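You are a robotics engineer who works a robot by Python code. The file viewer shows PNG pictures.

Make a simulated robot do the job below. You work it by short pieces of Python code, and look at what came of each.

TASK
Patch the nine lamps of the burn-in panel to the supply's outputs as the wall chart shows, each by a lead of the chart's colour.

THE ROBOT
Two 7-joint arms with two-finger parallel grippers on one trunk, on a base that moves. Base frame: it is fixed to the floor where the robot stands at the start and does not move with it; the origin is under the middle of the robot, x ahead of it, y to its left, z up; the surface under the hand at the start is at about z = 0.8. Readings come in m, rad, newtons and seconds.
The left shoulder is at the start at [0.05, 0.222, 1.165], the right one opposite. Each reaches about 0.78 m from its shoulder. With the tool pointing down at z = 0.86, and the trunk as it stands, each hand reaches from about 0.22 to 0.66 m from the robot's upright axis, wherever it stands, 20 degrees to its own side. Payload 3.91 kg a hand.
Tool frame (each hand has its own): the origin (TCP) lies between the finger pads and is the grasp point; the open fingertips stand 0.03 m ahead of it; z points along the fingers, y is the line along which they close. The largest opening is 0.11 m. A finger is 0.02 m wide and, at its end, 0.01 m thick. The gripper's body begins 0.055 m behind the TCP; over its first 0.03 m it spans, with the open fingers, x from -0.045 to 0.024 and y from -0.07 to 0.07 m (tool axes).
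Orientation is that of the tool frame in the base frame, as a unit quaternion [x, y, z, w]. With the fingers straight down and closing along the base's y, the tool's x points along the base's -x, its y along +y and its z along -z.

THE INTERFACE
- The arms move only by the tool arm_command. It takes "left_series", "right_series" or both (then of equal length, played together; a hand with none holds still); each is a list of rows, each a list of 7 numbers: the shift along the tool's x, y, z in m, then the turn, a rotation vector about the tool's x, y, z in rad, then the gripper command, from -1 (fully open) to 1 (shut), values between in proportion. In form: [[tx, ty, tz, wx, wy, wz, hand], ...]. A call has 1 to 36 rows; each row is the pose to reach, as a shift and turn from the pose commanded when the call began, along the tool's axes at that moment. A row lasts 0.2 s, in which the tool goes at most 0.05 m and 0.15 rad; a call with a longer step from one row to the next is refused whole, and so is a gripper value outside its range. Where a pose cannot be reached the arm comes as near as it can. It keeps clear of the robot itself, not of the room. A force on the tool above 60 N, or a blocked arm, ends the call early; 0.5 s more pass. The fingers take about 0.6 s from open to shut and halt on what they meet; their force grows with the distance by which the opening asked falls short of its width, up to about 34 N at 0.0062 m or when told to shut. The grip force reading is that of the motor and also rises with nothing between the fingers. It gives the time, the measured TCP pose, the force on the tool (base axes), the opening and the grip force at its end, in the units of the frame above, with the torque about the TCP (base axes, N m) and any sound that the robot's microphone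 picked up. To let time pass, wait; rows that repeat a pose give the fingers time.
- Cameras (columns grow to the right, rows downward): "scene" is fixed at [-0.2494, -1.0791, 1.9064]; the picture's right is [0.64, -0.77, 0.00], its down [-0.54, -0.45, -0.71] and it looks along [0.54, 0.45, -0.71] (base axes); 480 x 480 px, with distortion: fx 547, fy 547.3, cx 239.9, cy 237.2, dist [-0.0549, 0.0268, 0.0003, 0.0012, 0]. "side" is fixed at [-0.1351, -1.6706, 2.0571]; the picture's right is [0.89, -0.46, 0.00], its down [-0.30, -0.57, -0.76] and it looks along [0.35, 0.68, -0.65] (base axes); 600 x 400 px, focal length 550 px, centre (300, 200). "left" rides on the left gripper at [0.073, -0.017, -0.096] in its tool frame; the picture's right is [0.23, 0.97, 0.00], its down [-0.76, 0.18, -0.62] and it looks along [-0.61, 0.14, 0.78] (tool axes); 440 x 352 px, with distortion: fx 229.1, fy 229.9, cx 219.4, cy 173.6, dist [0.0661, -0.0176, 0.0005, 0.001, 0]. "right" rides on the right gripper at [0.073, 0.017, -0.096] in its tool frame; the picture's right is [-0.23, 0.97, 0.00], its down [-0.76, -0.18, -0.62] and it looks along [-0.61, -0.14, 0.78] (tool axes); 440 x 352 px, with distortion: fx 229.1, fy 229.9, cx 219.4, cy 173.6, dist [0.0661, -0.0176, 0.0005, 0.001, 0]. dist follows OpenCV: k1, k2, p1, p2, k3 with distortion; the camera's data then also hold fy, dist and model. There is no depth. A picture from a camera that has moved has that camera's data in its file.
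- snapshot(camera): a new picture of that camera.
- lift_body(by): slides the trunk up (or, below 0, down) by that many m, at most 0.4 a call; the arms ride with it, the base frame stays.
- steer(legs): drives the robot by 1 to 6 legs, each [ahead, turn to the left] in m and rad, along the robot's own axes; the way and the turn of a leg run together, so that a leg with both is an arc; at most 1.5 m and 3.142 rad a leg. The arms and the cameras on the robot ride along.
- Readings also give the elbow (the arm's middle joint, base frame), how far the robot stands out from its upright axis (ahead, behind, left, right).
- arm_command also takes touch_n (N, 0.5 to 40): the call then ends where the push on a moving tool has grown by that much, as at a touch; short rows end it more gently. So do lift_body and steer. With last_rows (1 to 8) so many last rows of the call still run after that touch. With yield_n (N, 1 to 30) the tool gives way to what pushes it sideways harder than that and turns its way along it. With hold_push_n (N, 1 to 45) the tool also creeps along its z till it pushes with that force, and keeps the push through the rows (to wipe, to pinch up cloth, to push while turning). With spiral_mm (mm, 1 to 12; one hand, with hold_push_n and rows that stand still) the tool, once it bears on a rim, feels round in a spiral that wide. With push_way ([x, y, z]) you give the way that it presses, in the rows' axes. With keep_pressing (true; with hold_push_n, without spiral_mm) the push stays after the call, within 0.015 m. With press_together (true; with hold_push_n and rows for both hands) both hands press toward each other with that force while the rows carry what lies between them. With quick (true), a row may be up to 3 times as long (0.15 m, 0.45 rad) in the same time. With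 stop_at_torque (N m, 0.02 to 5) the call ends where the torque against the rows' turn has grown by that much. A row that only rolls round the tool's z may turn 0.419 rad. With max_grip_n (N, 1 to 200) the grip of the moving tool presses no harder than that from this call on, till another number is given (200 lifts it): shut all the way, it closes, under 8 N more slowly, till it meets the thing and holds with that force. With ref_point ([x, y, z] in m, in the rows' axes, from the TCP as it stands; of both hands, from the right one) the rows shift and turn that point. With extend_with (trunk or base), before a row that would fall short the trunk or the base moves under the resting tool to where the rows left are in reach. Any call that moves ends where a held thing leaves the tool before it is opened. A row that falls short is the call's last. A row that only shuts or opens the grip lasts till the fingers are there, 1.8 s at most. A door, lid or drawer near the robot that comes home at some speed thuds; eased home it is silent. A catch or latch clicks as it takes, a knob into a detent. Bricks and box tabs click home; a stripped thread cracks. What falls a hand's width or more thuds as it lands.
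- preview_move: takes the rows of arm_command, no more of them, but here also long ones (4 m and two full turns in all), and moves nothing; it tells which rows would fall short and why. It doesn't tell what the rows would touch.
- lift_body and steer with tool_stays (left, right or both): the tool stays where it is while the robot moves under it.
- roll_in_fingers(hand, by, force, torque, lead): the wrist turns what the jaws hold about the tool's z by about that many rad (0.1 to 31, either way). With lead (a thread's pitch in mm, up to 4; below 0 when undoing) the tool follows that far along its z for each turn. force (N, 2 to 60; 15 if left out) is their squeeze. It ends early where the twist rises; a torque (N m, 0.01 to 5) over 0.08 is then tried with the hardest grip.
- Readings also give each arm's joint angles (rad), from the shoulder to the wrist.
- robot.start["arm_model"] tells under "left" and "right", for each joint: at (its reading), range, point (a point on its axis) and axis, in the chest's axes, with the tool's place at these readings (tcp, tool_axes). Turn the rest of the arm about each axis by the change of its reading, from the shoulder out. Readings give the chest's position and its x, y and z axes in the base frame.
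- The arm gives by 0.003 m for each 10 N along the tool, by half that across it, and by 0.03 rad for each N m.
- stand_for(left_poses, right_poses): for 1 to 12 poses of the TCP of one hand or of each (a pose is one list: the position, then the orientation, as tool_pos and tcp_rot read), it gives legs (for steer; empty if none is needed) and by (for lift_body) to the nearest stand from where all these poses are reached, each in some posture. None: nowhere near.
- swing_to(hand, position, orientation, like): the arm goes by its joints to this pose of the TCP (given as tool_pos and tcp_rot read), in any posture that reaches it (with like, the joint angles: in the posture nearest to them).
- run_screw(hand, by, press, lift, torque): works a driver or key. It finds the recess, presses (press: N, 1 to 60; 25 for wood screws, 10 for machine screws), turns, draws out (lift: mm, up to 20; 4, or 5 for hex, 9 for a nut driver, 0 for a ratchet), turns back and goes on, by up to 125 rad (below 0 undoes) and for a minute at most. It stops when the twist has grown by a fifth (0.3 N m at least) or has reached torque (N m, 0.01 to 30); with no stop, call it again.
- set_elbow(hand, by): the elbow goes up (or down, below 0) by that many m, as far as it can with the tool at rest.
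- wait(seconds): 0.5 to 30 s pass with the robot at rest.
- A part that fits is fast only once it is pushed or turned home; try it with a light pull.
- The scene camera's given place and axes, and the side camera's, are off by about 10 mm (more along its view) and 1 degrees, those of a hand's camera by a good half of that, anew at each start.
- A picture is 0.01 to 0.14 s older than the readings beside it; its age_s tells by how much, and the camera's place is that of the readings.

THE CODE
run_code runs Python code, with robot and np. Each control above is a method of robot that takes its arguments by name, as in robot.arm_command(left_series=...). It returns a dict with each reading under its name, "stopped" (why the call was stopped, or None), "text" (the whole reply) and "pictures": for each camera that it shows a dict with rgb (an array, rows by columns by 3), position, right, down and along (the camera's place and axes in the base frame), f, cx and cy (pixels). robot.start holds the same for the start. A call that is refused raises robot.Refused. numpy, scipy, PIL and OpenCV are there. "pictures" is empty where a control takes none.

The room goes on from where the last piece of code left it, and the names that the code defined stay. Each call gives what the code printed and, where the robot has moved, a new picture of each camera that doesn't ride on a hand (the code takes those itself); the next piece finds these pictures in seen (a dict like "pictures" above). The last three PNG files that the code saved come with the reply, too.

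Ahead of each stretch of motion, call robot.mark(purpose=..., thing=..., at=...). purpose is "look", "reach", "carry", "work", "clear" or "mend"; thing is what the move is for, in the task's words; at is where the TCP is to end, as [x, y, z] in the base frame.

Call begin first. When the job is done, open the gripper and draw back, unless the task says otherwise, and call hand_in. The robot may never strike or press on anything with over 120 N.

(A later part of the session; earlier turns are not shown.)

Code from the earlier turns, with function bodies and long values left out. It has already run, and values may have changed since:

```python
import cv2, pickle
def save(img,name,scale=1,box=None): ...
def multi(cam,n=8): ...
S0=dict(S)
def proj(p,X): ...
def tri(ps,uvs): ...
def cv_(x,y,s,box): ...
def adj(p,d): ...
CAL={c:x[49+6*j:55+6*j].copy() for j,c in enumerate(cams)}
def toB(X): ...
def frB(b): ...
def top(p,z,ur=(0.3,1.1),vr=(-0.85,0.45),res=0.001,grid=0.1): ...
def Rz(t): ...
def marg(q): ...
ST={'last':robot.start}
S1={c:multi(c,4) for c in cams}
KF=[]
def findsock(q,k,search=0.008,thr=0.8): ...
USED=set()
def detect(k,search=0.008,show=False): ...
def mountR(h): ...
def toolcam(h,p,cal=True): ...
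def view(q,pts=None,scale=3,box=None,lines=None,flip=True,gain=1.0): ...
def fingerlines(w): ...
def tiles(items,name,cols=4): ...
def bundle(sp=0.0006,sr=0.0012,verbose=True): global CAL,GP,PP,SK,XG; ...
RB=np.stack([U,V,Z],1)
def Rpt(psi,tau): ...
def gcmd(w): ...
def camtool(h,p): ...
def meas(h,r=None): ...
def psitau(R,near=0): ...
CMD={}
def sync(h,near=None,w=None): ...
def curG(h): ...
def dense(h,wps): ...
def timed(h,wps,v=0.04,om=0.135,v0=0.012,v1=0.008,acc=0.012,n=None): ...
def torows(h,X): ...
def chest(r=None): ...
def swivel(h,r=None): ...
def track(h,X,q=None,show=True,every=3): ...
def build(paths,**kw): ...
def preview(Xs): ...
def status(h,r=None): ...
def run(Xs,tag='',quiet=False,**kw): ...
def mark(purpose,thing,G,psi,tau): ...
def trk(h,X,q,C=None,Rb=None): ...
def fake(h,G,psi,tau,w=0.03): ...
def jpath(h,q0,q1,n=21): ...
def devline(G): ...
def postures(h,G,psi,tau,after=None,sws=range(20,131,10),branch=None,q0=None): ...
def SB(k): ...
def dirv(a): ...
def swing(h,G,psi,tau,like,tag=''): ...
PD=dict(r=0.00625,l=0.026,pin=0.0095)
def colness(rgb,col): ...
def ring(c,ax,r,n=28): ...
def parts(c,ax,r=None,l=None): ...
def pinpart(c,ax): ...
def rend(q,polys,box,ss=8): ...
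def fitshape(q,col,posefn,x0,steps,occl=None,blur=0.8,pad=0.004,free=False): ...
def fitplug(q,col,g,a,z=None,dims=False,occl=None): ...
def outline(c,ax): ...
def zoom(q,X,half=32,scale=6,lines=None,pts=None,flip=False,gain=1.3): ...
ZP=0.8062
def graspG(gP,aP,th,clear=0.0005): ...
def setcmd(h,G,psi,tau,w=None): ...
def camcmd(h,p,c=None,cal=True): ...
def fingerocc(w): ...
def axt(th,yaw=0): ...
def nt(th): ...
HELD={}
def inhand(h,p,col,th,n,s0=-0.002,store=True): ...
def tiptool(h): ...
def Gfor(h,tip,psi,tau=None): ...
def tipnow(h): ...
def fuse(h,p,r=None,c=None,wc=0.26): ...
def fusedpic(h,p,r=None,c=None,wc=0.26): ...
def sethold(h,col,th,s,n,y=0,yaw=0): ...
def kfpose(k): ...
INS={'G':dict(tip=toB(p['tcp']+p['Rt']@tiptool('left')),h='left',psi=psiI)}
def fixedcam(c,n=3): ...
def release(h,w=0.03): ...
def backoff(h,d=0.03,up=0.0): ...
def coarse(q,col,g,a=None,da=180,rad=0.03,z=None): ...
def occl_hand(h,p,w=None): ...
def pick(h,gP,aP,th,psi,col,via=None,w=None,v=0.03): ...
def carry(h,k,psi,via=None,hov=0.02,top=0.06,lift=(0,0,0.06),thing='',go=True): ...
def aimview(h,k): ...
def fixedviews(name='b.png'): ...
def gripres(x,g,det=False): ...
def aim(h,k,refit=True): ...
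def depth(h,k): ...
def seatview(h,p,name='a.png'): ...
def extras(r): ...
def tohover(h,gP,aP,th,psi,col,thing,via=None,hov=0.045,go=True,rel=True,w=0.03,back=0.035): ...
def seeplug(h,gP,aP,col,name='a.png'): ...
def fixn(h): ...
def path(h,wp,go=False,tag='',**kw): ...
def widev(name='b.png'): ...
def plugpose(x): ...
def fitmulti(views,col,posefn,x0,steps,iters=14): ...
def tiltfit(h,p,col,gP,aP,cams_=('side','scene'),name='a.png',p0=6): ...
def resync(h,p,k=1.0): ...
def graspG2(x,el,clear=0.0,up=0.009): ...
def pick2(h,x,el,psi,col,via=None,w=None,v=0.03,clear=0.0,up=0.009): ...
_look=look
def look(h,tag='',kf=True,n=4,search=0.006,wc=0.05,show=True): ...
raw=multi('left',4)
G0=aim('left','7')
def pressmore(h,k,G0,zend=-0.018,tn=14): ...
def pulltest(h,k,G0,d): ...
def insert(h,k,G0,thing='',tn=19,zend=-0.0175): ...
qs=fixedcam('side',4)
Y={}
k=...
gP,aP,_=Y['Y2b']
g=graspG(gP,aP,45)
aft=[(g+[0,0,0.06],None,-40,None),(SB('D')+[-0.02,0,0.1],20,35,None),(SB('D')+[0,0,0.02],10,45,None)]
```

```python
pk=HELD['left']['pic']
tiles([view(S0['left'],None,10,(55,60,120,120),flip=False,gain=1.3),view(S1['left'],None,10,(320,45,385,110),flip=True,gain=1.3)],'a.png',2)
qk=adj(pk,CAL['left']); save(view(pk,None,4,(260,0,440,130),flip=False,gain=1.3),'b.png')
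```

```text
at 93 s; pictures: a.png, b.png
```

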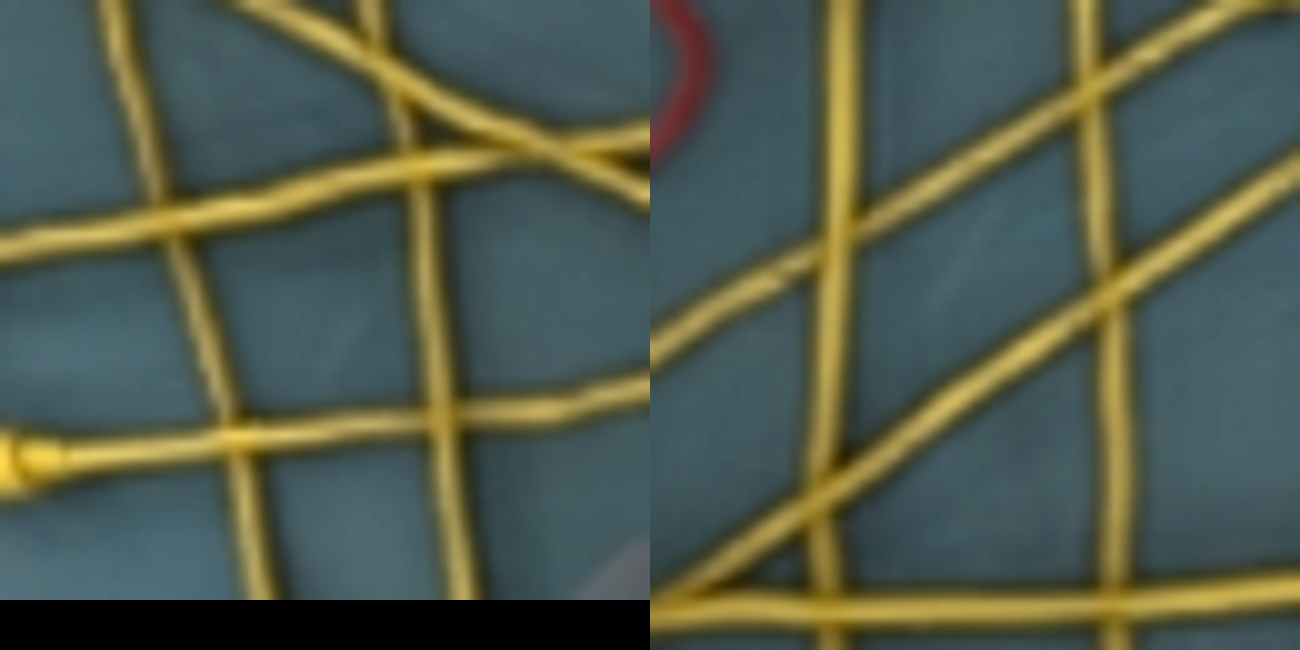

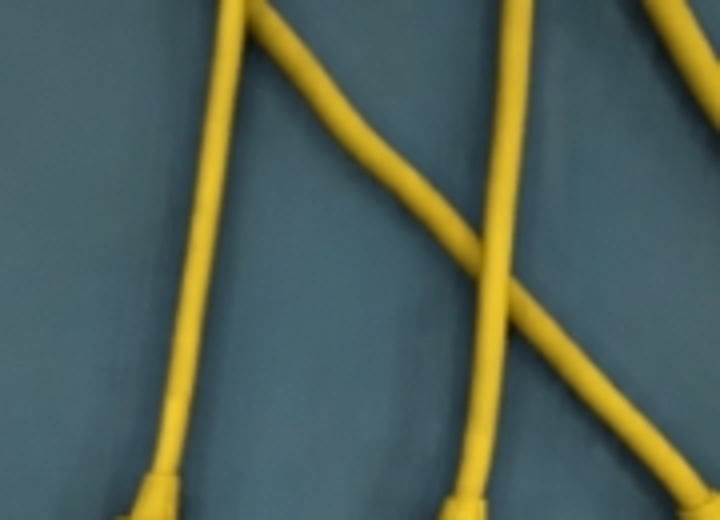

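```python
def clear(h,thing,end,psi=None,tau=None,w=0.03,back=0.035):
    c=CMD[h]; b=backoff(h,back); X0=release(h,w); w0=c['w']; c['w']=w
    X=np.r_[X0,timed(h,[(b,None,None,None),(end,psi,tau,None)],v1=0.02)]; c['w']=w0
    r=preview({h:X})
    if 'every row' not in r['text']: return False
    mark('clear',thing,end,X[-1,3],X[-1,4]); run({h:X},'clear'); return True
clear('left','yellow lead in lamp 7',[0.76,-0.18,1.00],10,20)
gP,aP,_=Y['Y2a']; g=graspG(gP,aP,45)
aft=[(g,None,None,None),([0.58,-0.06,0.95],175,-40,None),([0.545,0.0,1.10],220,-25,None),([0.54,0.03,1.22],270,-15,None),([0.55,-0.15,1.21],310,-10,None),([0.55,-0.15,1.14],315,-5,None),(SB('D')+[-0.02,-0.02,0.07],345,38,None),(SB('D')+[0,0,0.02],350,45,None)]
PO=postures('left',g+[0,0,0.07],aP+180,-45,aft,sws=range(50,121,10),branch='n')
```

```text
8 rows: every row is in reach
left G [ 0.7572 -0.1793  1.0014] psi 9.9 tau 20.1 err mm [-2.8  0.6  1.4] w 0.0296 gf 0.1 F [ 0.3  0.1 -0.1] 
   q [1.815, 0.36, -1.759, 1.503, -1.676, 1.4, -1.801] elbow [0.541 0.058 1.227] chest z 1.1617
n50    [ 0.12  0.77 -0.51  2.38  0.41 -1.24 -2.63] m 0.14 E [0.31 0.18 0.95] | swing dq 2.6 dev 0.26 zmin 0.88 Ev 0.18 | then m -0.82 dq 0.99 Ev 0.22 Ez 0.94 end [ 1.7  0.9 -2.2  1.9  0.5 -0.6  1.5]
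n60    [ 0.25  0.9  -0.68  2.38  0.41 -1.17 -2.47] m 0.14 E [0.33 0.2  0.98] | swing dq 2.6 dev 0.24 zmin 0.88 Ev 0.20 | then m -0.56 dq 0.82 Ev 0.22 Ez 0.97 end [ 1.7  0.9 -2.2  1.9  0.5 -0.6  1.5]
n70    [ 0.45  1.02 -0.91  2.38  0.4  -1.11 -2.31] m 0.14 E [0.35 0.22 1.01] | swing dq 2.5 dev 0.22 zmin 0.88 Ev 0.22 | then m -0.36 dq 0.68 Ev 0.22 Ez 0.99 end [ 1.7  0.9 -2.2  1.9  0.5 -0.6  1.5]
n80    [ 0.74  1.09 -1.23  2.38  0.38 -1.04 -2.13] m 0.14 E [0.37 0.23 1.05] | swing dq 2.4 dev 0.20 zmin 0.88 Ev 0.23 | then m -0.15 dq 0.41 Ev 0.24 Ez 1.03 end [ 1.7  0.9 -2.2  1.9  0.5 -0.6  1.5]
n90    [ 1.09  1.12 -1.62  2.38  0.34 -0.99 -1.95] m 0.14 E [0.4  0.23 1.09] | swing dq 2.4 dev 0.19 zmin 0.88 Ev 0.23 | then m -0.15 dq 0.29 Ev 0.24 Ez 1.06 end [ 1.7  0.9 -2.2  1.9  0.5 -0.6  1.5]
n100   [ 1.43  1.08 -1.99  2.38  0.29 -0.93 -1.76] m 0.14 E [0.42 0.23 1.13] | swing dq 2.3 dev 0.17 zmin 0.88 Ev 0.23 | then m -0.15 dq 0.29 Ev 0.24 Ez 1.10 end [ 1.7  0.9 -2.2  1.9  0.5 -0.6  1.5]
n110   [ 1.69  0.99 -2.29  2.38  0.23 -0.89 -1.56] m 0.14 E [0.44 0.21 1.17] | swing dq 2.3 dev 0.16 zmin 0.88 Ev 0.21 | then m -0.15 dq 0.29 Ev 0.23 Ez 1.13 end [ 1.7  0.9 -2.2  1.9  0.5 -0.6  1.5]
n120   [ 1.87  0.87 -2.51  2.38  0.16 -0.86 -1.35] m 0.06 E [0.46 0.19 1.21] | swing dq 2.3 dev 0.16 zmin 0.88 Ev 0.19 | then m -0.15 dq 0.29 Ev 0.23 Ez 1.15 end [ 1.7  0.9 -2.2  1.9  0.5 -0.6  1.5]
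at 96 s; pictures: scene, side
```

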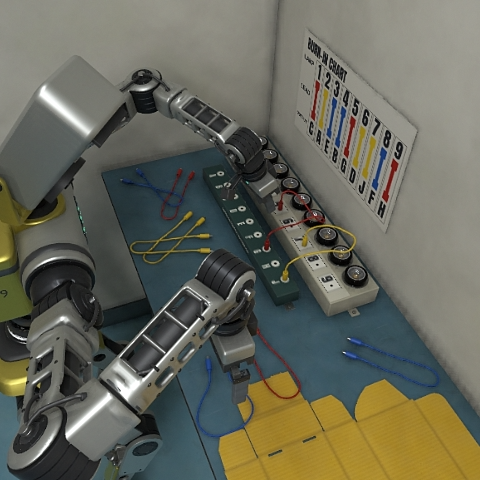

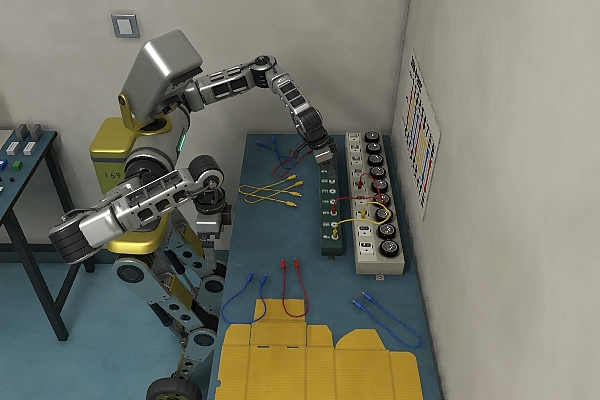

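```python
aft=[(g,None,None,None),([0.615,-0.09,0.90],165,-28,None),([0.58,-0.04,1.04],205,-8,None),([0.55,0.01,1.22],270,0,None),([0.55,-0.15,1.21],310,0,None),([0.55,-0.15,1.14],315,3,None),(SB('D')+[-0.02,-0.02,0.07],345,38,None),(SB('D')+[0,0,0.02],350,45,None)]
PO=postures('left',g+[0,0,0.07],aP+180,-45,aft,sws=range(70,111,10),branch='n')
track('left',timed(fake('left',g+[0,0,0.07],aP+180,-45),aft),PO['n90'],every=4)
Gs,Es,Ws,Cm=jpath('left',np.array(ST['last']['left_joint angles']),PO['n100'],9); print(np.c_[Gs,Cm,Ws,Es].round(2))
```

```text
n70    [ 0.45  1.02 -0.91  2.38  0.4  -1.11 -2.31] m 0.14 E [0.35 0.22 1.01] | swing dq 2.5 dev 0.22 zmin 0.88 Ev 0.22 | then m 0.00 dq 0.27 Ev 0.22 Ez 0.99 end [ 1.7  0.9 -2.2  1.9  0.5 -0.6  1.5]
n80    [ 0.74  1.09 -1.23  2.38  0.38 -1.04 -2.13] m 0.14 E [0.37 0.23 1.05] | swing dq 2.4 dev 0.20 zmin 0.88 Ev 0.23 | then m 0.00 dq 0.27 Ev 0.23 Ez 1.04 end [ 1.7  0.9 -2.2  1.9  0.5 -0.6  1.5]
n90    [ 1.09  1.12 -1.62  2.38  0.34 -0.99 -1.95] m 0.14 E [0.4  0.23 1.09] | swing dq 2.4 dev 0.19 zmin 0.88 Ev 0.23 | then m 0.00 dq 0.31 Ev 0.23 Ez 1.07 end [ 1.7  0.9 -2.2  1.9  0.5 -0.6  1.5]
n100   [ 1.43  1.08 -1.99  2.38  0.29 -0.93 -1.76] m 0.14 E [0.42 0.23 1.13] | swing dq 2.3 dev 0.17 zmin 0.88 Ev 0.23 | then m 0.11 dq 0.35 Ev 0.22 Ez 1.11 end [ 1.7  0.9 -2.2  1.9  0.5 -0.6  1.5]
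n110   [ 1.69  0.99 -2.29  2.38  0.23 -0.89 -1.56] m 0.14 E [0.44 0.21 1.17] | swing dq 2.3 dev 0.16 zmin 0.88 Ev 0.21 | then m 0.00 dq 0.37 Ev 0.21 Ez 1.14 end [ 1.7  0.9 -2.3  1.9  0.5 -0.6  1.5]
0 [ 1.03  1.1  -1.62  2.34  0.28 -0.96 -1.94] sw 90 m 0.17 dq 0.06 [0.4  0.23 1.08]
4 [ 1.17  1.   -1.45  2.35  0.82 -1.33 -2.02] sw 84 m 0.17 dq 0.27 [0.43 0.21 1.1 ]
8 [ 1.54  0.95 -1.35  2.26  1.46 -1.71 -1.68] sw 84 m 0.26 dq 0.12 [0.45 0.2  1.16]
12 [ 1.85  0.98 -1.35  2.1   1.85 -1.9  -1.29] sw 84 m 0.11 dq 0.10 [0.44 0.21 1.22]
13 [ 1.94  0.98 -1.38  2.04  1.94 -1.94 -1.19] sw 84 m 0.07 dq 0.10 [0.43 0.21 1.23]
14 [ 2.04  0.99 -1.41  1.98  2.01 -1.98 -1.09] sw 84 m 0.03 dq 0.10 [0.43 0.21 1.25]
15 [ 2.21  0.99 -1.54  1.92  2.09 -1.97 -1.02] sw 87 m 0.04 dq 0.17 [0.41 0.21 1.27]
16 [ 2.28  0.98 -1.58  1.86  2.14 -2.   -0.92] sw 87 m 0.00 dq 0.10 [0.4  0.21 1.28]
17 [ 2.42  0.97 -1.7   1.82  2.19 -1.99 -0.84] sw 90 m 0.01 dq 0.13 [0.39 0.21 1.3 ]
18 [ 2.52  0.95 -1.81  1.78  2.24 -1.98 -0.76] sw 93 m 0.03 dq 0.11 [0.38 0.21 1.31]
19 [ 2.59  0.94 -1.9   1.77  2.26 -1.95 -0.65] sw 96 m 0.06 dq 0.10 [0.37 0.2  1.32]
20 [ 2.59  0.9  -1.9   1.78  2.29 -1.92 -0.49] sw 99 m 0.09 dq 0.17 [0.38 0.19 1.33]
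24 [ 2.58  0.5  -1.91  1.72  2.45 -1.67  0.23] sw 123 m 0.34 dq 0.16 [0.41 0.1  1.39]
28 [ 2.45  0.69 -2.11  2.1   2.08 -1.19  0.55] sw 119 m 0.41 dq 0.15 [0.43 0.15 1.34]
32 [ 2.12  0.91 -2.2   2.06  1.44 -0.9   0.78] sw 111 m 0.37 dq 0.15 [0.44 0.2  1.25]
36 [ 1.68  0.96 -2.15  1.87  0.62 -0.66  1.32] sw 111 m 0.41 dq 0.19 [0.45 0.21 1.17]
37 [ 1.62  0.96 -2.14  1.85  0.51 -0.65  1.4 ] sw 111 m 0.43 dq 0.11 [0.45 0.21 1.16]
[[ 0.76 -0.18  1.    0.65 -0.22  1.09  0.68 -0.19  1.21  0.54  0.06  1.23]
 [ 0.71 -0.23  0.97  0.62 -0.23  1.08  0.67 -0.17  1.18  0.54  0.08  1.21]
 [ 0.66 -0.27  0.97  0.6  -0.23  1.09  0.66 -0.14  1.14  0.53  0.11  1.2 ]
 [ 0.64 -0.3   0.98  0.58 -0.23  1.1   0.64 -0.12  1.12  0.52  0.13  1.18]
 [ 0.64 -0.3   1.01  0.59 -0.22  1.11  0.61 -0.1   1.09  0.5   0.15  1.17]
 [ 0.66 -0.28  1.01  0.6  -0.19  1.11  0.58 -0.08  1.07  0.49  0.18  1.16]
 [ 0.67 -0.23  0.98  0.62 -0.16  1.09  0.55 -0.06  1.05  0.47  0.19  1.15]
 [ 0.67 -0.17  0.94  0.62 -0.11  1.06  0.52 -0.05  1.04  0.44  0.21  1.14]
 [ 0.63 -0.1   0.88  0.6  -0.07  1.02  0.48 -0.04  1.03  0.42  0.23  1.13]]
at 96 s; pictures: none, as the robot has not moved
```

```python
mark('reach','yellow lead for lamp 6',g,aP+180,-45)
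r=swing('left',g+[0,0,0.07],aP+180,-45,PO['n100'],'hover Y2a')
def seeplug(h,gP,aP,col,name='a.png',da=24,rad=0.012):
    p=look(h,kf=False); q=adj(p,CAL[h]); ST['p']=p
    g1,a1,e1=coarse(q,col,gP,aP,da,rad)
    g2,a2,e2,_=fitplug(q,col,g1,a1,occl=occl_hand(h,p)); print('plug',g2,'heading %.1f err %.3f'%(a2,e2),'moved mm',((g2-gP)*1000).round(1))
    save(view(q,None,2.0,(0,0,440,240),outline(frB(g2),RB@dirv(a2))[:3],flip=False,gain=1.2),name)
    return g2,a2,e2
res_=seeplug('left',gP,aP,'Y')
```

```text
left G [ 0.6261 -0.0983  0.879 ] psi 156.0 tau -45.2 err mm [-0.7  1.6  1.3] w 0.0296 gf 0.1 F [ 0.6 -0.1  1.1] 
   q [1.41, 1.087, -1.974, 2.374, 0.29, -0.925, -1.772] elbow [0.414 0.228 1.132] chest z 1.1611
fused TCP minus commanded (mm) [-0.5  0.6  0.3] rot (mrad) [-6.1 -1.  -1. ]
plug [ 0.6251 -0.0943  0.8062] heading -23.7 err 0.119 moved mm [0.1 4.7 0. ]
at 99 s; pictures: scene, side, a.png
```

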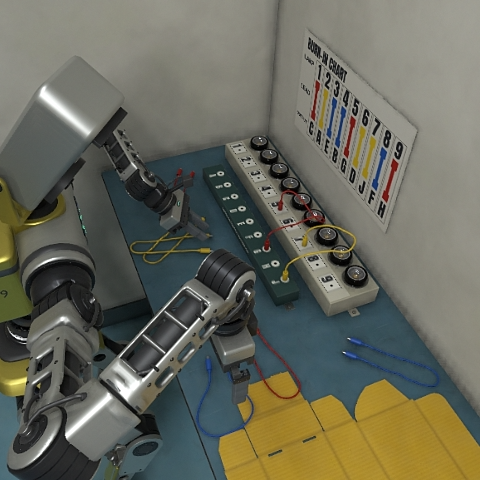

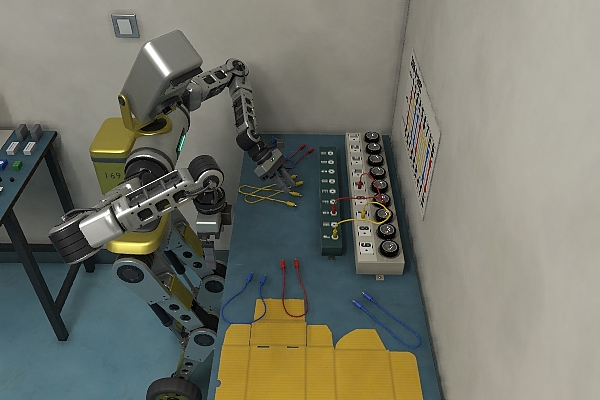

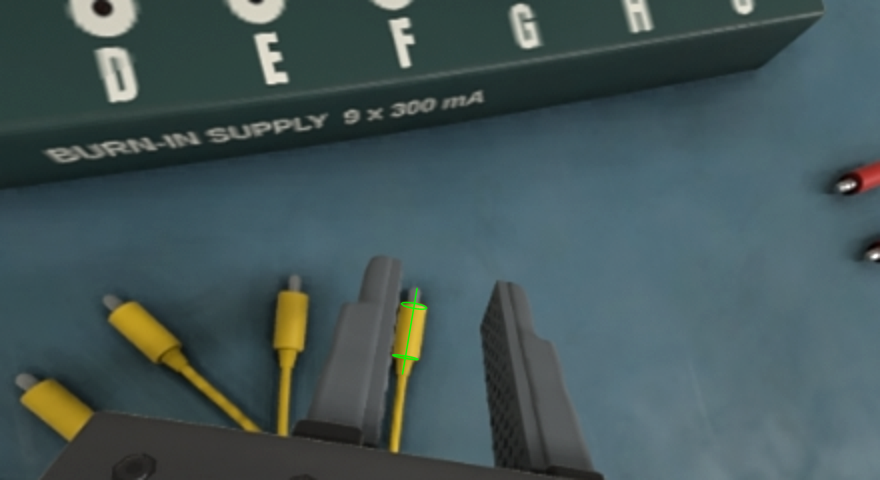

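```python
gP,aP,_=res_; x_=[gP[0],gP[1],aP,0]
im=pick2('left',x_,45,aP+180,'Y',clear=0.0003)
save(im,'a.png',0.5)
wp=[([0.615,-0.088,0.90],166,-28,None),([0.58,-0.04,1.02],215,0,None),([0.545,0.035,1.14],280,22,None)]
if path('left',wp,v=0.028):
    mark('carry','yellow lead out of the heap',wp[-1][0],280,22)
    path('left',wp,True,'lift Y2',v=0.028)
def widev(name='b.png'):
    a=view(multi('side',1),None,3.2,(210,60,410,290),flip=False); b=view(multi('scene',1),None,2.7,(100,60,330,332),flip=False); tiles([a,b],name,2)
widev()
```

```text
8 rows: every row is in reach
left G [ 0.6276 -0.0959  0.8065] psi 156.4 tau -44.8 err mm [ 0.8 -0.8 -0.8] w 0.0116 gf 34.0 F [-0.4  0.6  0. ] 
   q [1.211, 1.018, -1.991, 2.213, 0.054, -0.86, -1.656] elbow [0.425 0.217 1.096] chest z 1.1611
fused TCP minus commanded (mm) [ 0.5 -0.  -0.8] rot (mrad) [-3.1  5.2  3.1]
in hand: s -1.3 y -0.3 mm yaw 1.7  err 0.096  n -0.9
Fz 0.3  theta 45.0  n -0.9  s expected -2.3
my track: margin 0.17 dq 0.25 elbow v 0.26 z 1.11 end [ 2.22  1.39 -1.63  1.98  2.19 -1.74 -0.62]
21 rows: every row is in reach
my track: margin 0.17 dq 0.25 elbow v 0.26 z 1.11 end [ 2.22  1.39 -1.63  1.98  2.19 -1.74 -0.62]
21 rows: every row is in reach
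left G [0.5456 0.0352 1.1388] psi 280.1 tau 22.0 err mm [ 0.6  0.2 -1.2] w 0.0116 gf 34.0 F [ 0.5 -0.3 -1.2] 
   q [2.094, 1.389, -1.485, 1.983, 2.178, -1.763, -0.604] elbow [0.332 0.264 1.201] chest z 1.1603
at 106 s; pictures: scene, side, a.png, b.png
```

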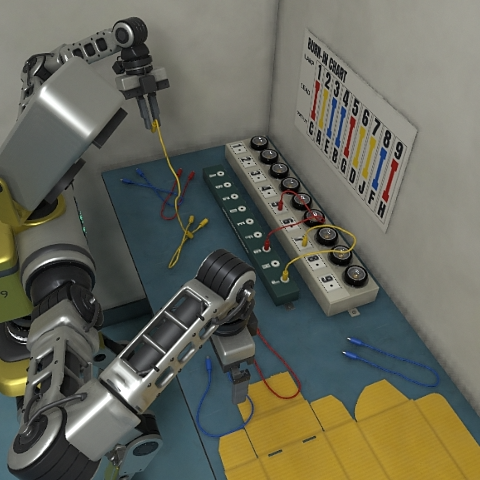

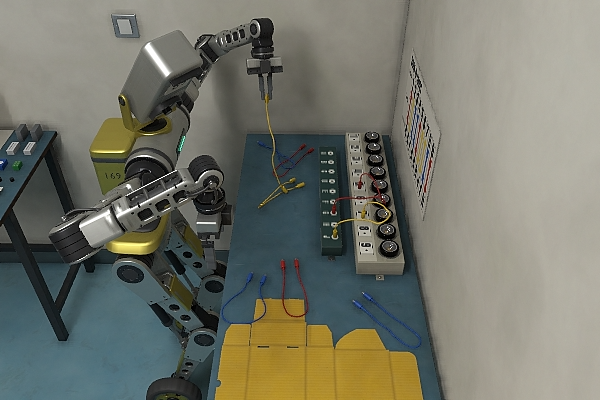

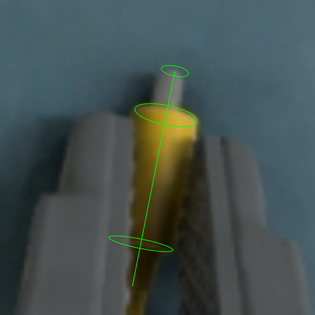

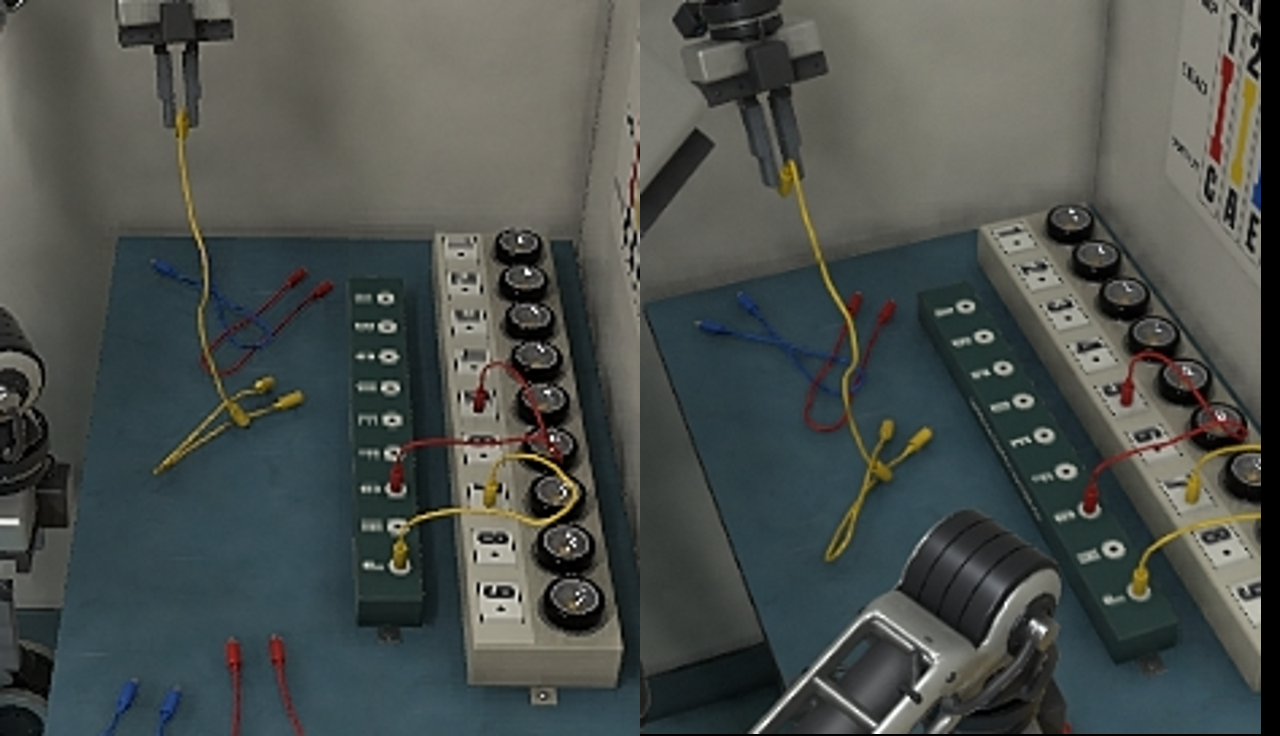

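```python
a=fixedcam('side',2); b=fixedcam('scene',2)
tiles([view(a,None,11,(252,160,312,215),flip=False),view(b,None,8,(155,200,230,275),flip=False)],'a.png',2)
print(toB(tri([a,b],[cv_(238,415,3.2,(210,60)),cv_(240,470,2.7,(100,60))])))
```

```text
[ 0.6018 -0.0295  0.816 ]
at 106 s; pictures: a.png
```

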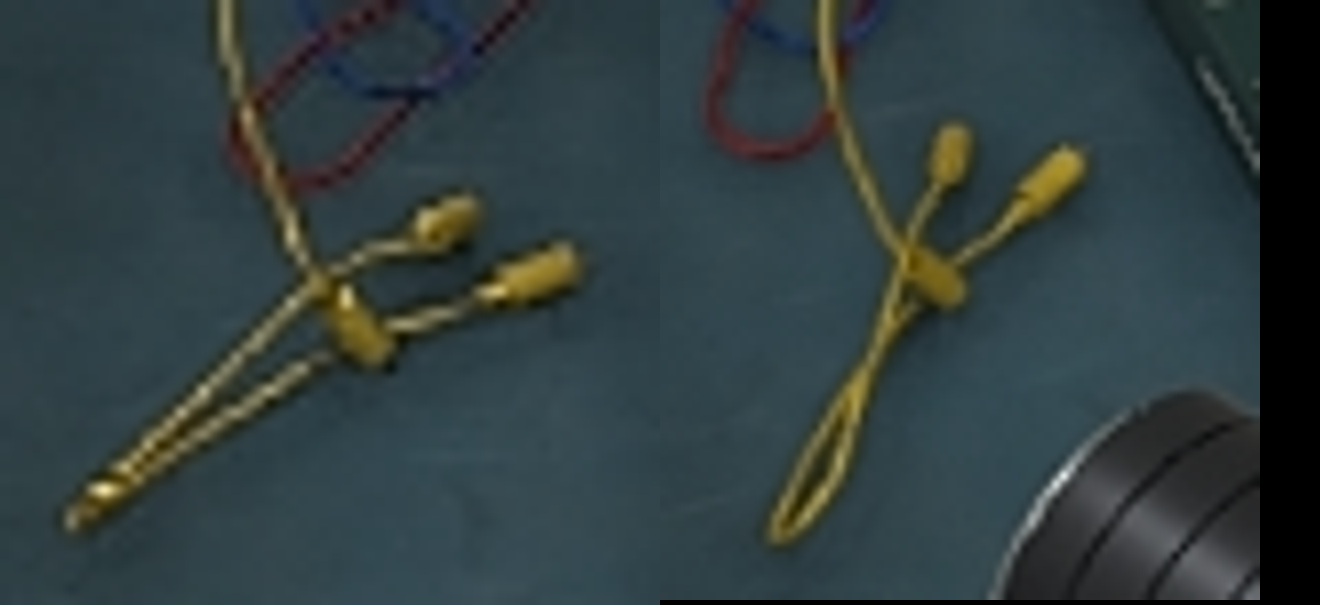

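```python
wp=[([0.585,0.04,1.215],285,24,None)]
mark('carry','yellow lead out of the heap',wp[-1][0],285,24)
path('left',wp,True,'lift Y2',v=0.015,v0=0.006,v1=0.005,acc=0.004)
a=fixedcam('side',1); b=fixedcam('scene',1)
tiles([view(a,None,6,(235,130,325,225),flip=False),view(b,None,5,(140,170,240,284),flip=False)],'a.png',2)
```

```text
my track: margin 0.15 dq 0.05 elbow v 0.26 z 1.20 end [ 2.27  1.2  -1.55  1.68  2.22 -1.85 -0.57]
8 rows: every row is in reach
left G [0.587  0.0424 1.2155] psi 284.9 tau 24.1 err mm [2.  2.5 0.5] w 0.0116 gf 33.5 F [0.4 0.5 0.6] 
   q [2.175, 1.201, -1.449, 1.679, 2.192, -1.871, -0.562] elbow [0.369 0.246 1.239] chest z 1.1653
at 109 s; pictures: scene, side, a.png
```

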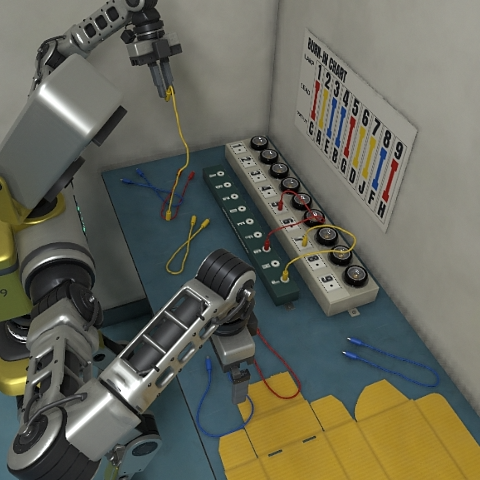

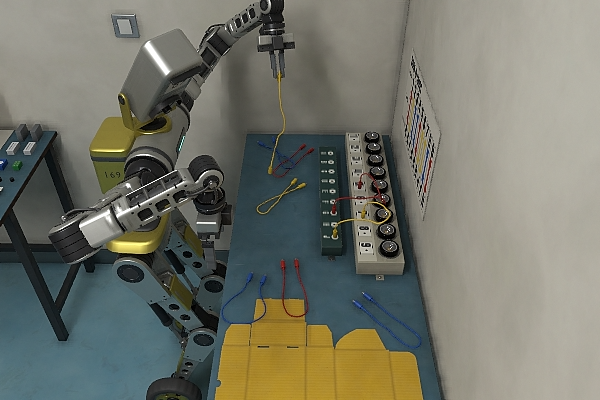

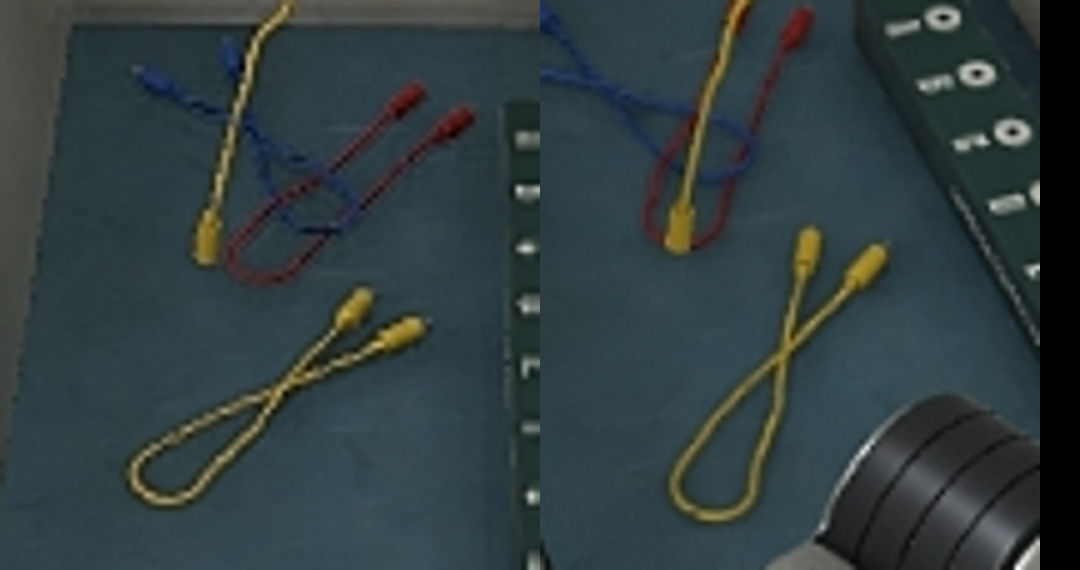

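```python
psiI=352; Gh=Gfor('left',SB('D')+[0,0,0.02],psiI)
X1=timed('left',[([0.575,-0.155,1.18],320,27,None)],v=0.036,v0=0.012,v1=0.012)
X2=np.array([np.r_[0.575,-0.155,z,320,27,0.0] for z in np.arange(1.172,1.105,-0.008)])
X3=timed(fake('left',X2[-1,:3],320,27,0.0),[([0.65,-0.10,1.01],332,33,None),(Gh+[-0.015,-0.012,0.04],psiI-3,42,None),(Gh,psiI,45,None)],v0=0.01)
X=np.r_[X1,X2,X3]; print(len(X1),len(X2),len(X3))
qs,Es=trk('left',X,np.array(ST['last']['left_joint angles'])); print(marg(qs).min(),qs[-1])
r=preview({'left':X})
if 'every row' in r['text'] and len(X)<=36:
    mark('carry','yellow lead to output D',Gfor('left',SB('D')-[0,0,0.009],psiI),psiI,45)
    run({'left':X},'carry D'); p=aimview('left','D')
```

```text
7 9 11
0.1980284567065722 [ 1.3933  1.0299 -1.7907  1.8825  0.5928 -0.7876  1.1993]
27 rows: every row is in reach
left G [ 0.7681 -0.0067  0.8805] psi 351.7 tau 45.2 err mm [-0.2  0.   0.3] w 0.0116 gf 34.1 F [-0.   0.4  0.4] 
   q [1.576, 1.005, -2.005, 1.894, 0.592, -0.735, 1.307] elbow [0.439 0.213 1.152] chest z 1.1595
fused TCP minus commanded (mm) [0.2 0.3 0.6] rot (mrad) [-5.9 -3.5 -2.8]
seen BCDEF23
at 117 s; pictures: scene, side, a.png
```

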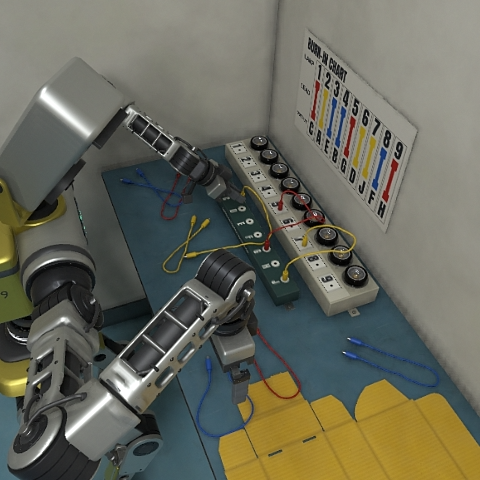

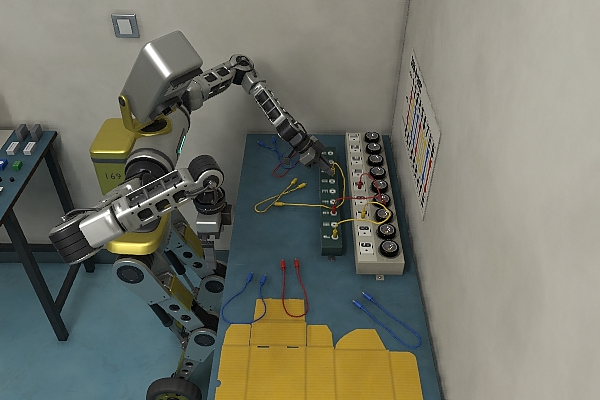

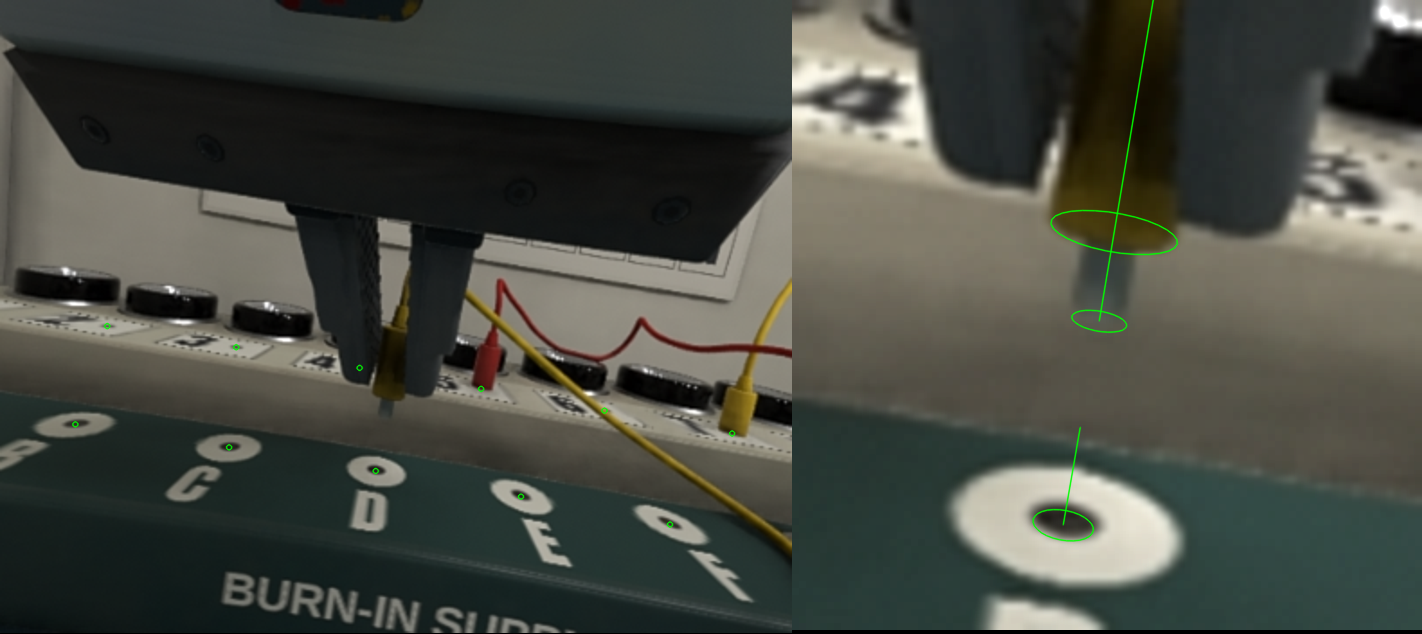

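```python
G0=aim('left','D')
ok=insert('left','D',G0,'yellow lead into output D')
qs=fixedcam('side',4); qc=fixedcam('scene',4)
tiles([top(qs,ZP,(0.48,0.86),(-0.24,0.10),0.0006,0.05),top(qc,ZP,(0.48,0.86),(-0.24,0.10),0.0006,0.05)],'b.png',2)
```

```text
frame offset [ 0.1 -0.1 -0.3  0.2 -0.4  0.3]
to socket mm [ -0.1  -0.1 -20.5]
  >> heard : snap
depth 9.1 F [-7.1  1.1 14.2] w 0.0116
after pull: depth 9.6 F [ 0.6 -2.4 -6.5] tip-socket [-1.  -0.  -9.6]
HOLDS
at 122 s; pictures: scene, side, a.png, b.png
```

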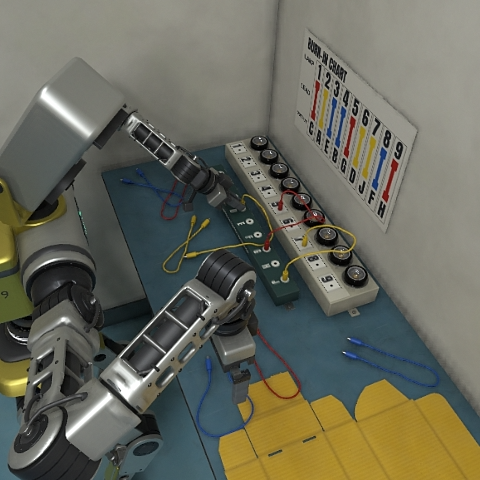

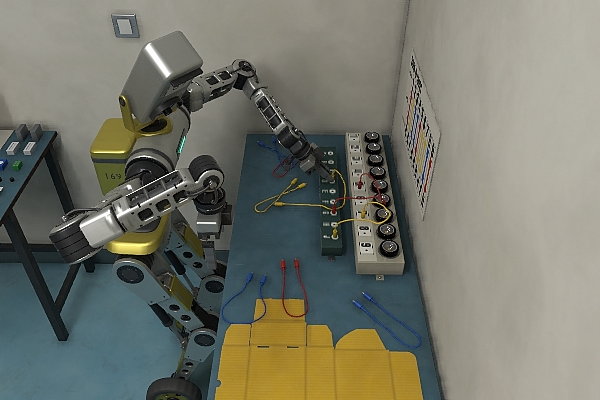

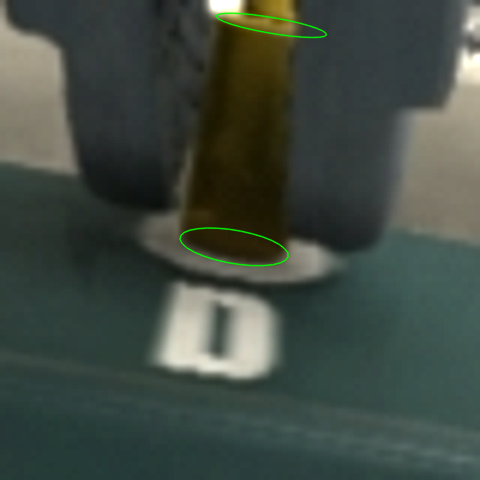

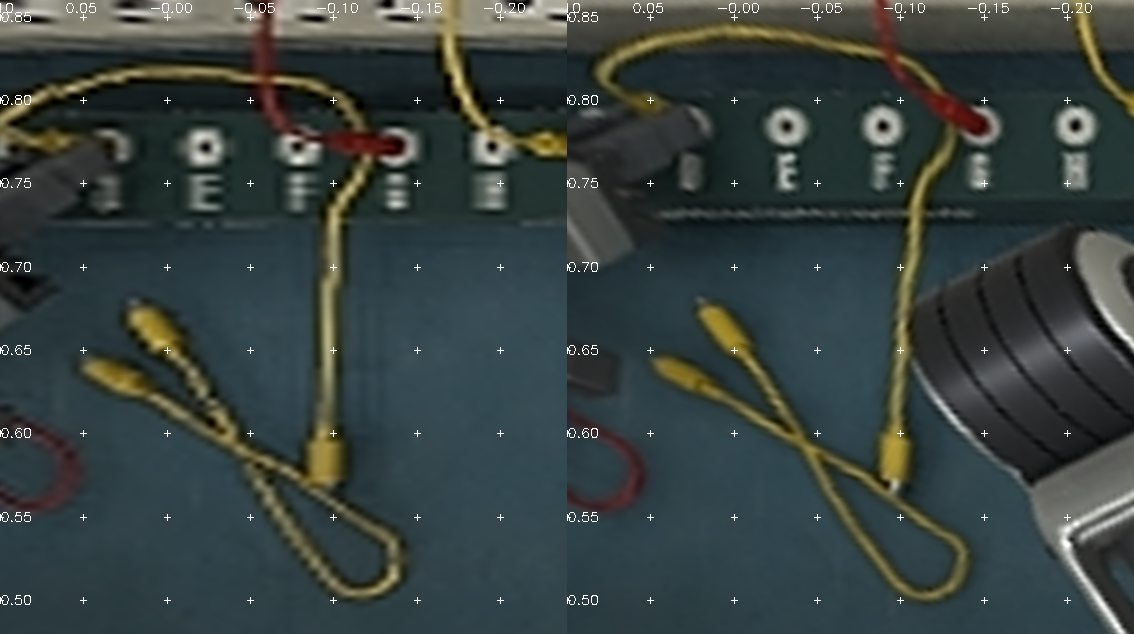

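```python
def pulltest(h,k,G0,d):
    c=CMD[h]; psi,tau=c['psi'],c['tau']; F0=ST['last'].get(h+'_mean force',ST['last'][h+'_ft_force'])[2]
    z0=curG(h)[2]-G0[2]; up=(max(F0,0)+2.5)/1750; zs=z0+up*np.array([0.45,0.85,1,1,1])
    r=run({h:np.array([np.r_[G0+[0,0,z],psi,tau,0.0] for z in zs])},'pull '+k,quiet=True)
    d2,tip,p=depth(h,k); F=toB(r[h+'_mean force']); print('after pull: depth %.1f'%d2,'F',F.round(1),'tip-socket',((tip-SB(k))*1000).round(1))
    save(seatview(h,p,None),'a.png',0.6); ok=d2>d-1.2 and F[2]<-0.8
    if ok: USED.add(k); INS[k]=dict(tip=tip,h=h,psi=psi)
    print('HOLDS' if ok else 'CHECK'); return ok
def fixedfit(col,g,a,cams_=('side','scene'),da=30,rad=0.015):
    fc=[fixedcam(c,4) for c in cams_]; g1,a1,e1=coarse(fc[0],col,g,a,da,rad)
    x,errs=fitmulti([(f,None,1,0) for f in fc],col,plugpose,[g1[0],g1[1],a1,3],[0.0007,0.0007,2,2.5])
    print('coarse',g1,a1,'%.2f'%e1,'fit',x,errs); return g1,a1,e1
gP,aP,e_=fixedfit('Y',[0.585,-0.096],175)
if e_<0.4 and abs(aP-175)<20:
    res_=tohover('left',gP,aP-4,55,aP-4+180,'Y','other plug of the yellow lead for lamp 6',hov=0.05)
    x_=tiltfit('left',ST['p'],'Y',res_[0],res_[1],('side','scene'),'b.png')
```

```text
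coarse [ 0.586  -0.102   0.8062] 189.0 0.31 fit [  0.5805  -0.0958 155.6953   6.8518] [0.226 0.256]
my track: margin 0.37 dq 0.27 elbow v 0.23 z 1.13 end [ 1.49  0.55 -1.86  1.43  2.05 -1.6   0.91]
17 rows: every row is in reach
left G [ 0.5844 -0.1009  0.8567] psi 364.8 tau -35.3 err mm [-0.7  1.2  0.4] w 0.0294 gf 0.1 F [ 0.2  0.3 -0.9] 
   q [1.517, 0.539, -1.904, 1.424, 2.079, -1.571, 0.894] elbow [0.53  0.111 1.142] chest z 1.1597
fused TCP minus commanded (mm) [-0.6  1.2  0.1] rot (mrad) [-2.7  1.8 -1.9]
plug [ 0.5821 -0.0981  0.8062] heading 170.8 err 0.240 moved mm [-3.9  3.9  0. ]
u 0.5823 v -0.0982 heading 169.8 pitch 3.5 shifts [-0.4 -1.6 -0.7 -1. ] [0.238 0.223 0.252]
at 126 s; pictures: scene, side, a.png, b.png
```

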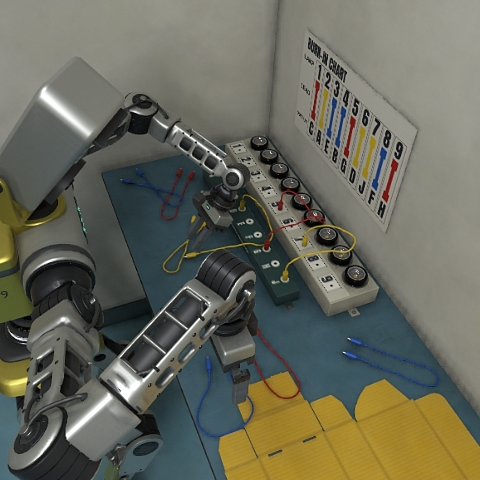

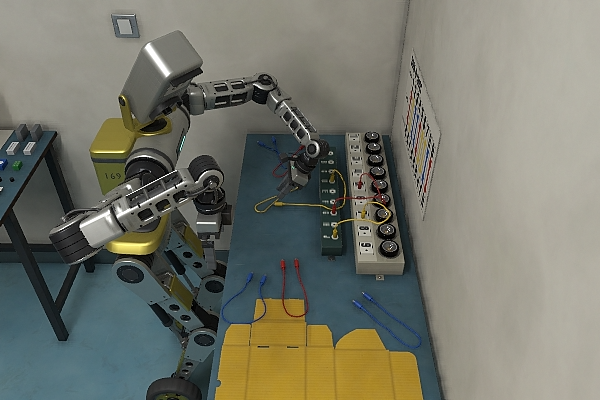

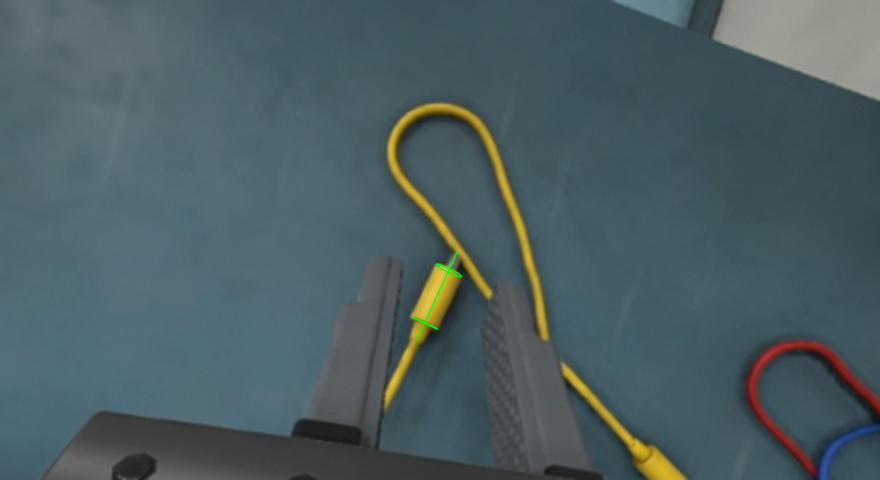

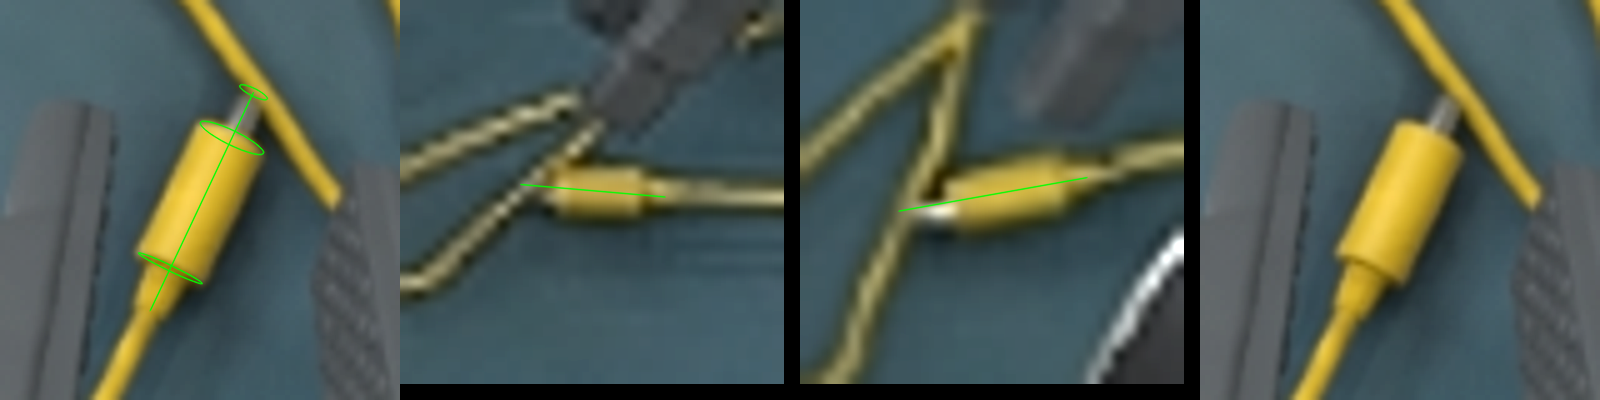

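```python
FIT=dict(front=0.019,rear=0.02)
def parts(c,ax,r=None,l=None):
    r=r or PD['r']; l=l or PD['l']
    return [np.r_[ring(c+ax*l/2,ax,r),ring(c-ax*l/2,ax,r)],np.r_[ring(c-ax*l/2,ax,0.004),ring(c-ax*(l/2+0.008),ax,0.003)],np.r_[ring(c-ax*l/2,ax,0.002),ring(c-ax*0.06,ax,0.002)]]
def fitmulti(views,col,posefn,x0,steps,iters=16):
    x=np.array(list(x0)+[0.0]*(2*sum(v[3] for v in views))); n=len(x0); st=np.array(list(steps)+[0.0007]*(len(x)-n))
    Cn=[colness(v[0]['rgb'],col) for v in views]
    for it in range(iters):
        es=[];Js=[];j=n;errs=[]
        for (q,occl,wt,own),C_ in zip(views,Cn):
            def pose(y,j=j,own=own,q=q):
                c,ax=posefn(y[:n]); return (c+y[j]*q['right']+y[j+1]*q['down'] if own else c),ax
            c,ax=pose(x); uv=proj(q,np.r_[ring(c+ax*0.024,ax,0.014),ring(c-ax*(FIT['rear']+0.004),ax,0.014)]); H_,W_=C_.shape
            box=np.clip(np.r_[np.floor(uv.min(0)),np.ceil(uv.max(0))].astype(int),0,[W_,H_,W_,H_]); I=C_[box[1]:box[3],box[0]:box[2]]
            Wt=rend(q,[np.r_[ring(c+ax*FIT['front'],ax,PD['r']+0.005),ring(c-ax*FIT['rear'],ax,PD['r']+0.005)]],box)
            if occl is not None: Wt=Wt*(1-cv2.dilate(rend(q,occl,box),np.ones((3,3))))
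            f=lambda y:cv2.GaussianBlur(rend(q,parts(*pose(y)),box,16 if q['f']>400 else 8),(0,0),0.8)
            e=((f(x)-I)*Wt).ravel(); errs.append(np.sqrt((e**2).sum()/max((Wt**2).sum(),1)))
            es.append(e*wt); Js.append(np.stack([((f(x+d)-f(x-d))*Wt).ravel()/2*wt for d in np.diag(st)],1)); j+=2*own
        e=np.concatenate(es); J=np.concatenate(Js); dx=-np.linalg.solve(J.T@J+1e-2*np.eye(len(x)),J.T@e); x+=np.clip(dx,-3,3)*st
        if np.abs(dx).max()<0.03: break
    return x,np.round(errs,3)
for fr,re in [(0.004,0.02),(0.004,0.035),(0.004,0.05)]:
    FIT.update(front=fr,rear=re)
    for cs in [('side',),('scene',)]: x2=tiltfit('left',ST['p'],'Y',res_[0],res_[1],cs,None)
FIT.update(front=0.004,rear=0.035); x_=tiltfit('left',ST['p'],'Y',res_[0],res_[1],('side','scene'),'b.png')
```

```text
u 0.5835 v -0.0986 heading 169.0 pitch 13.3 shifts [2.8 1.1] [0.095 0.149]
u 0.5835 v -0.0986 heading 169.0 pitch 13.4 shifts [3.8 0.2] [0.092 0.138]
u 0.5836 v -0.0986 heading 168.6 pitch 12.4 shifts [2.3 1. ] [0.086 0.128]
u 0.5836 v -0.0986 heading 168.5 pitch 13.7 shifts [3.7 0.4] [0.086 0.12 ]
u 0.5836 v -0.0985 heading 168.6 pitch 10.5 shifts [2.5 0.6] [0.083 0.123]
u 0.5836 v -0.0985 heading 168.6 pitch 11.1 shifts [ 3.4 -0.1] [0.083 0.112]
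u 0.5836 v -0.0985 heading 168.6 pitch 11.9 shifts [ 2.5  0.8  3.5 -0. ] [0.086 0.13  0.116]
at 126 s; pictures: b.png
```

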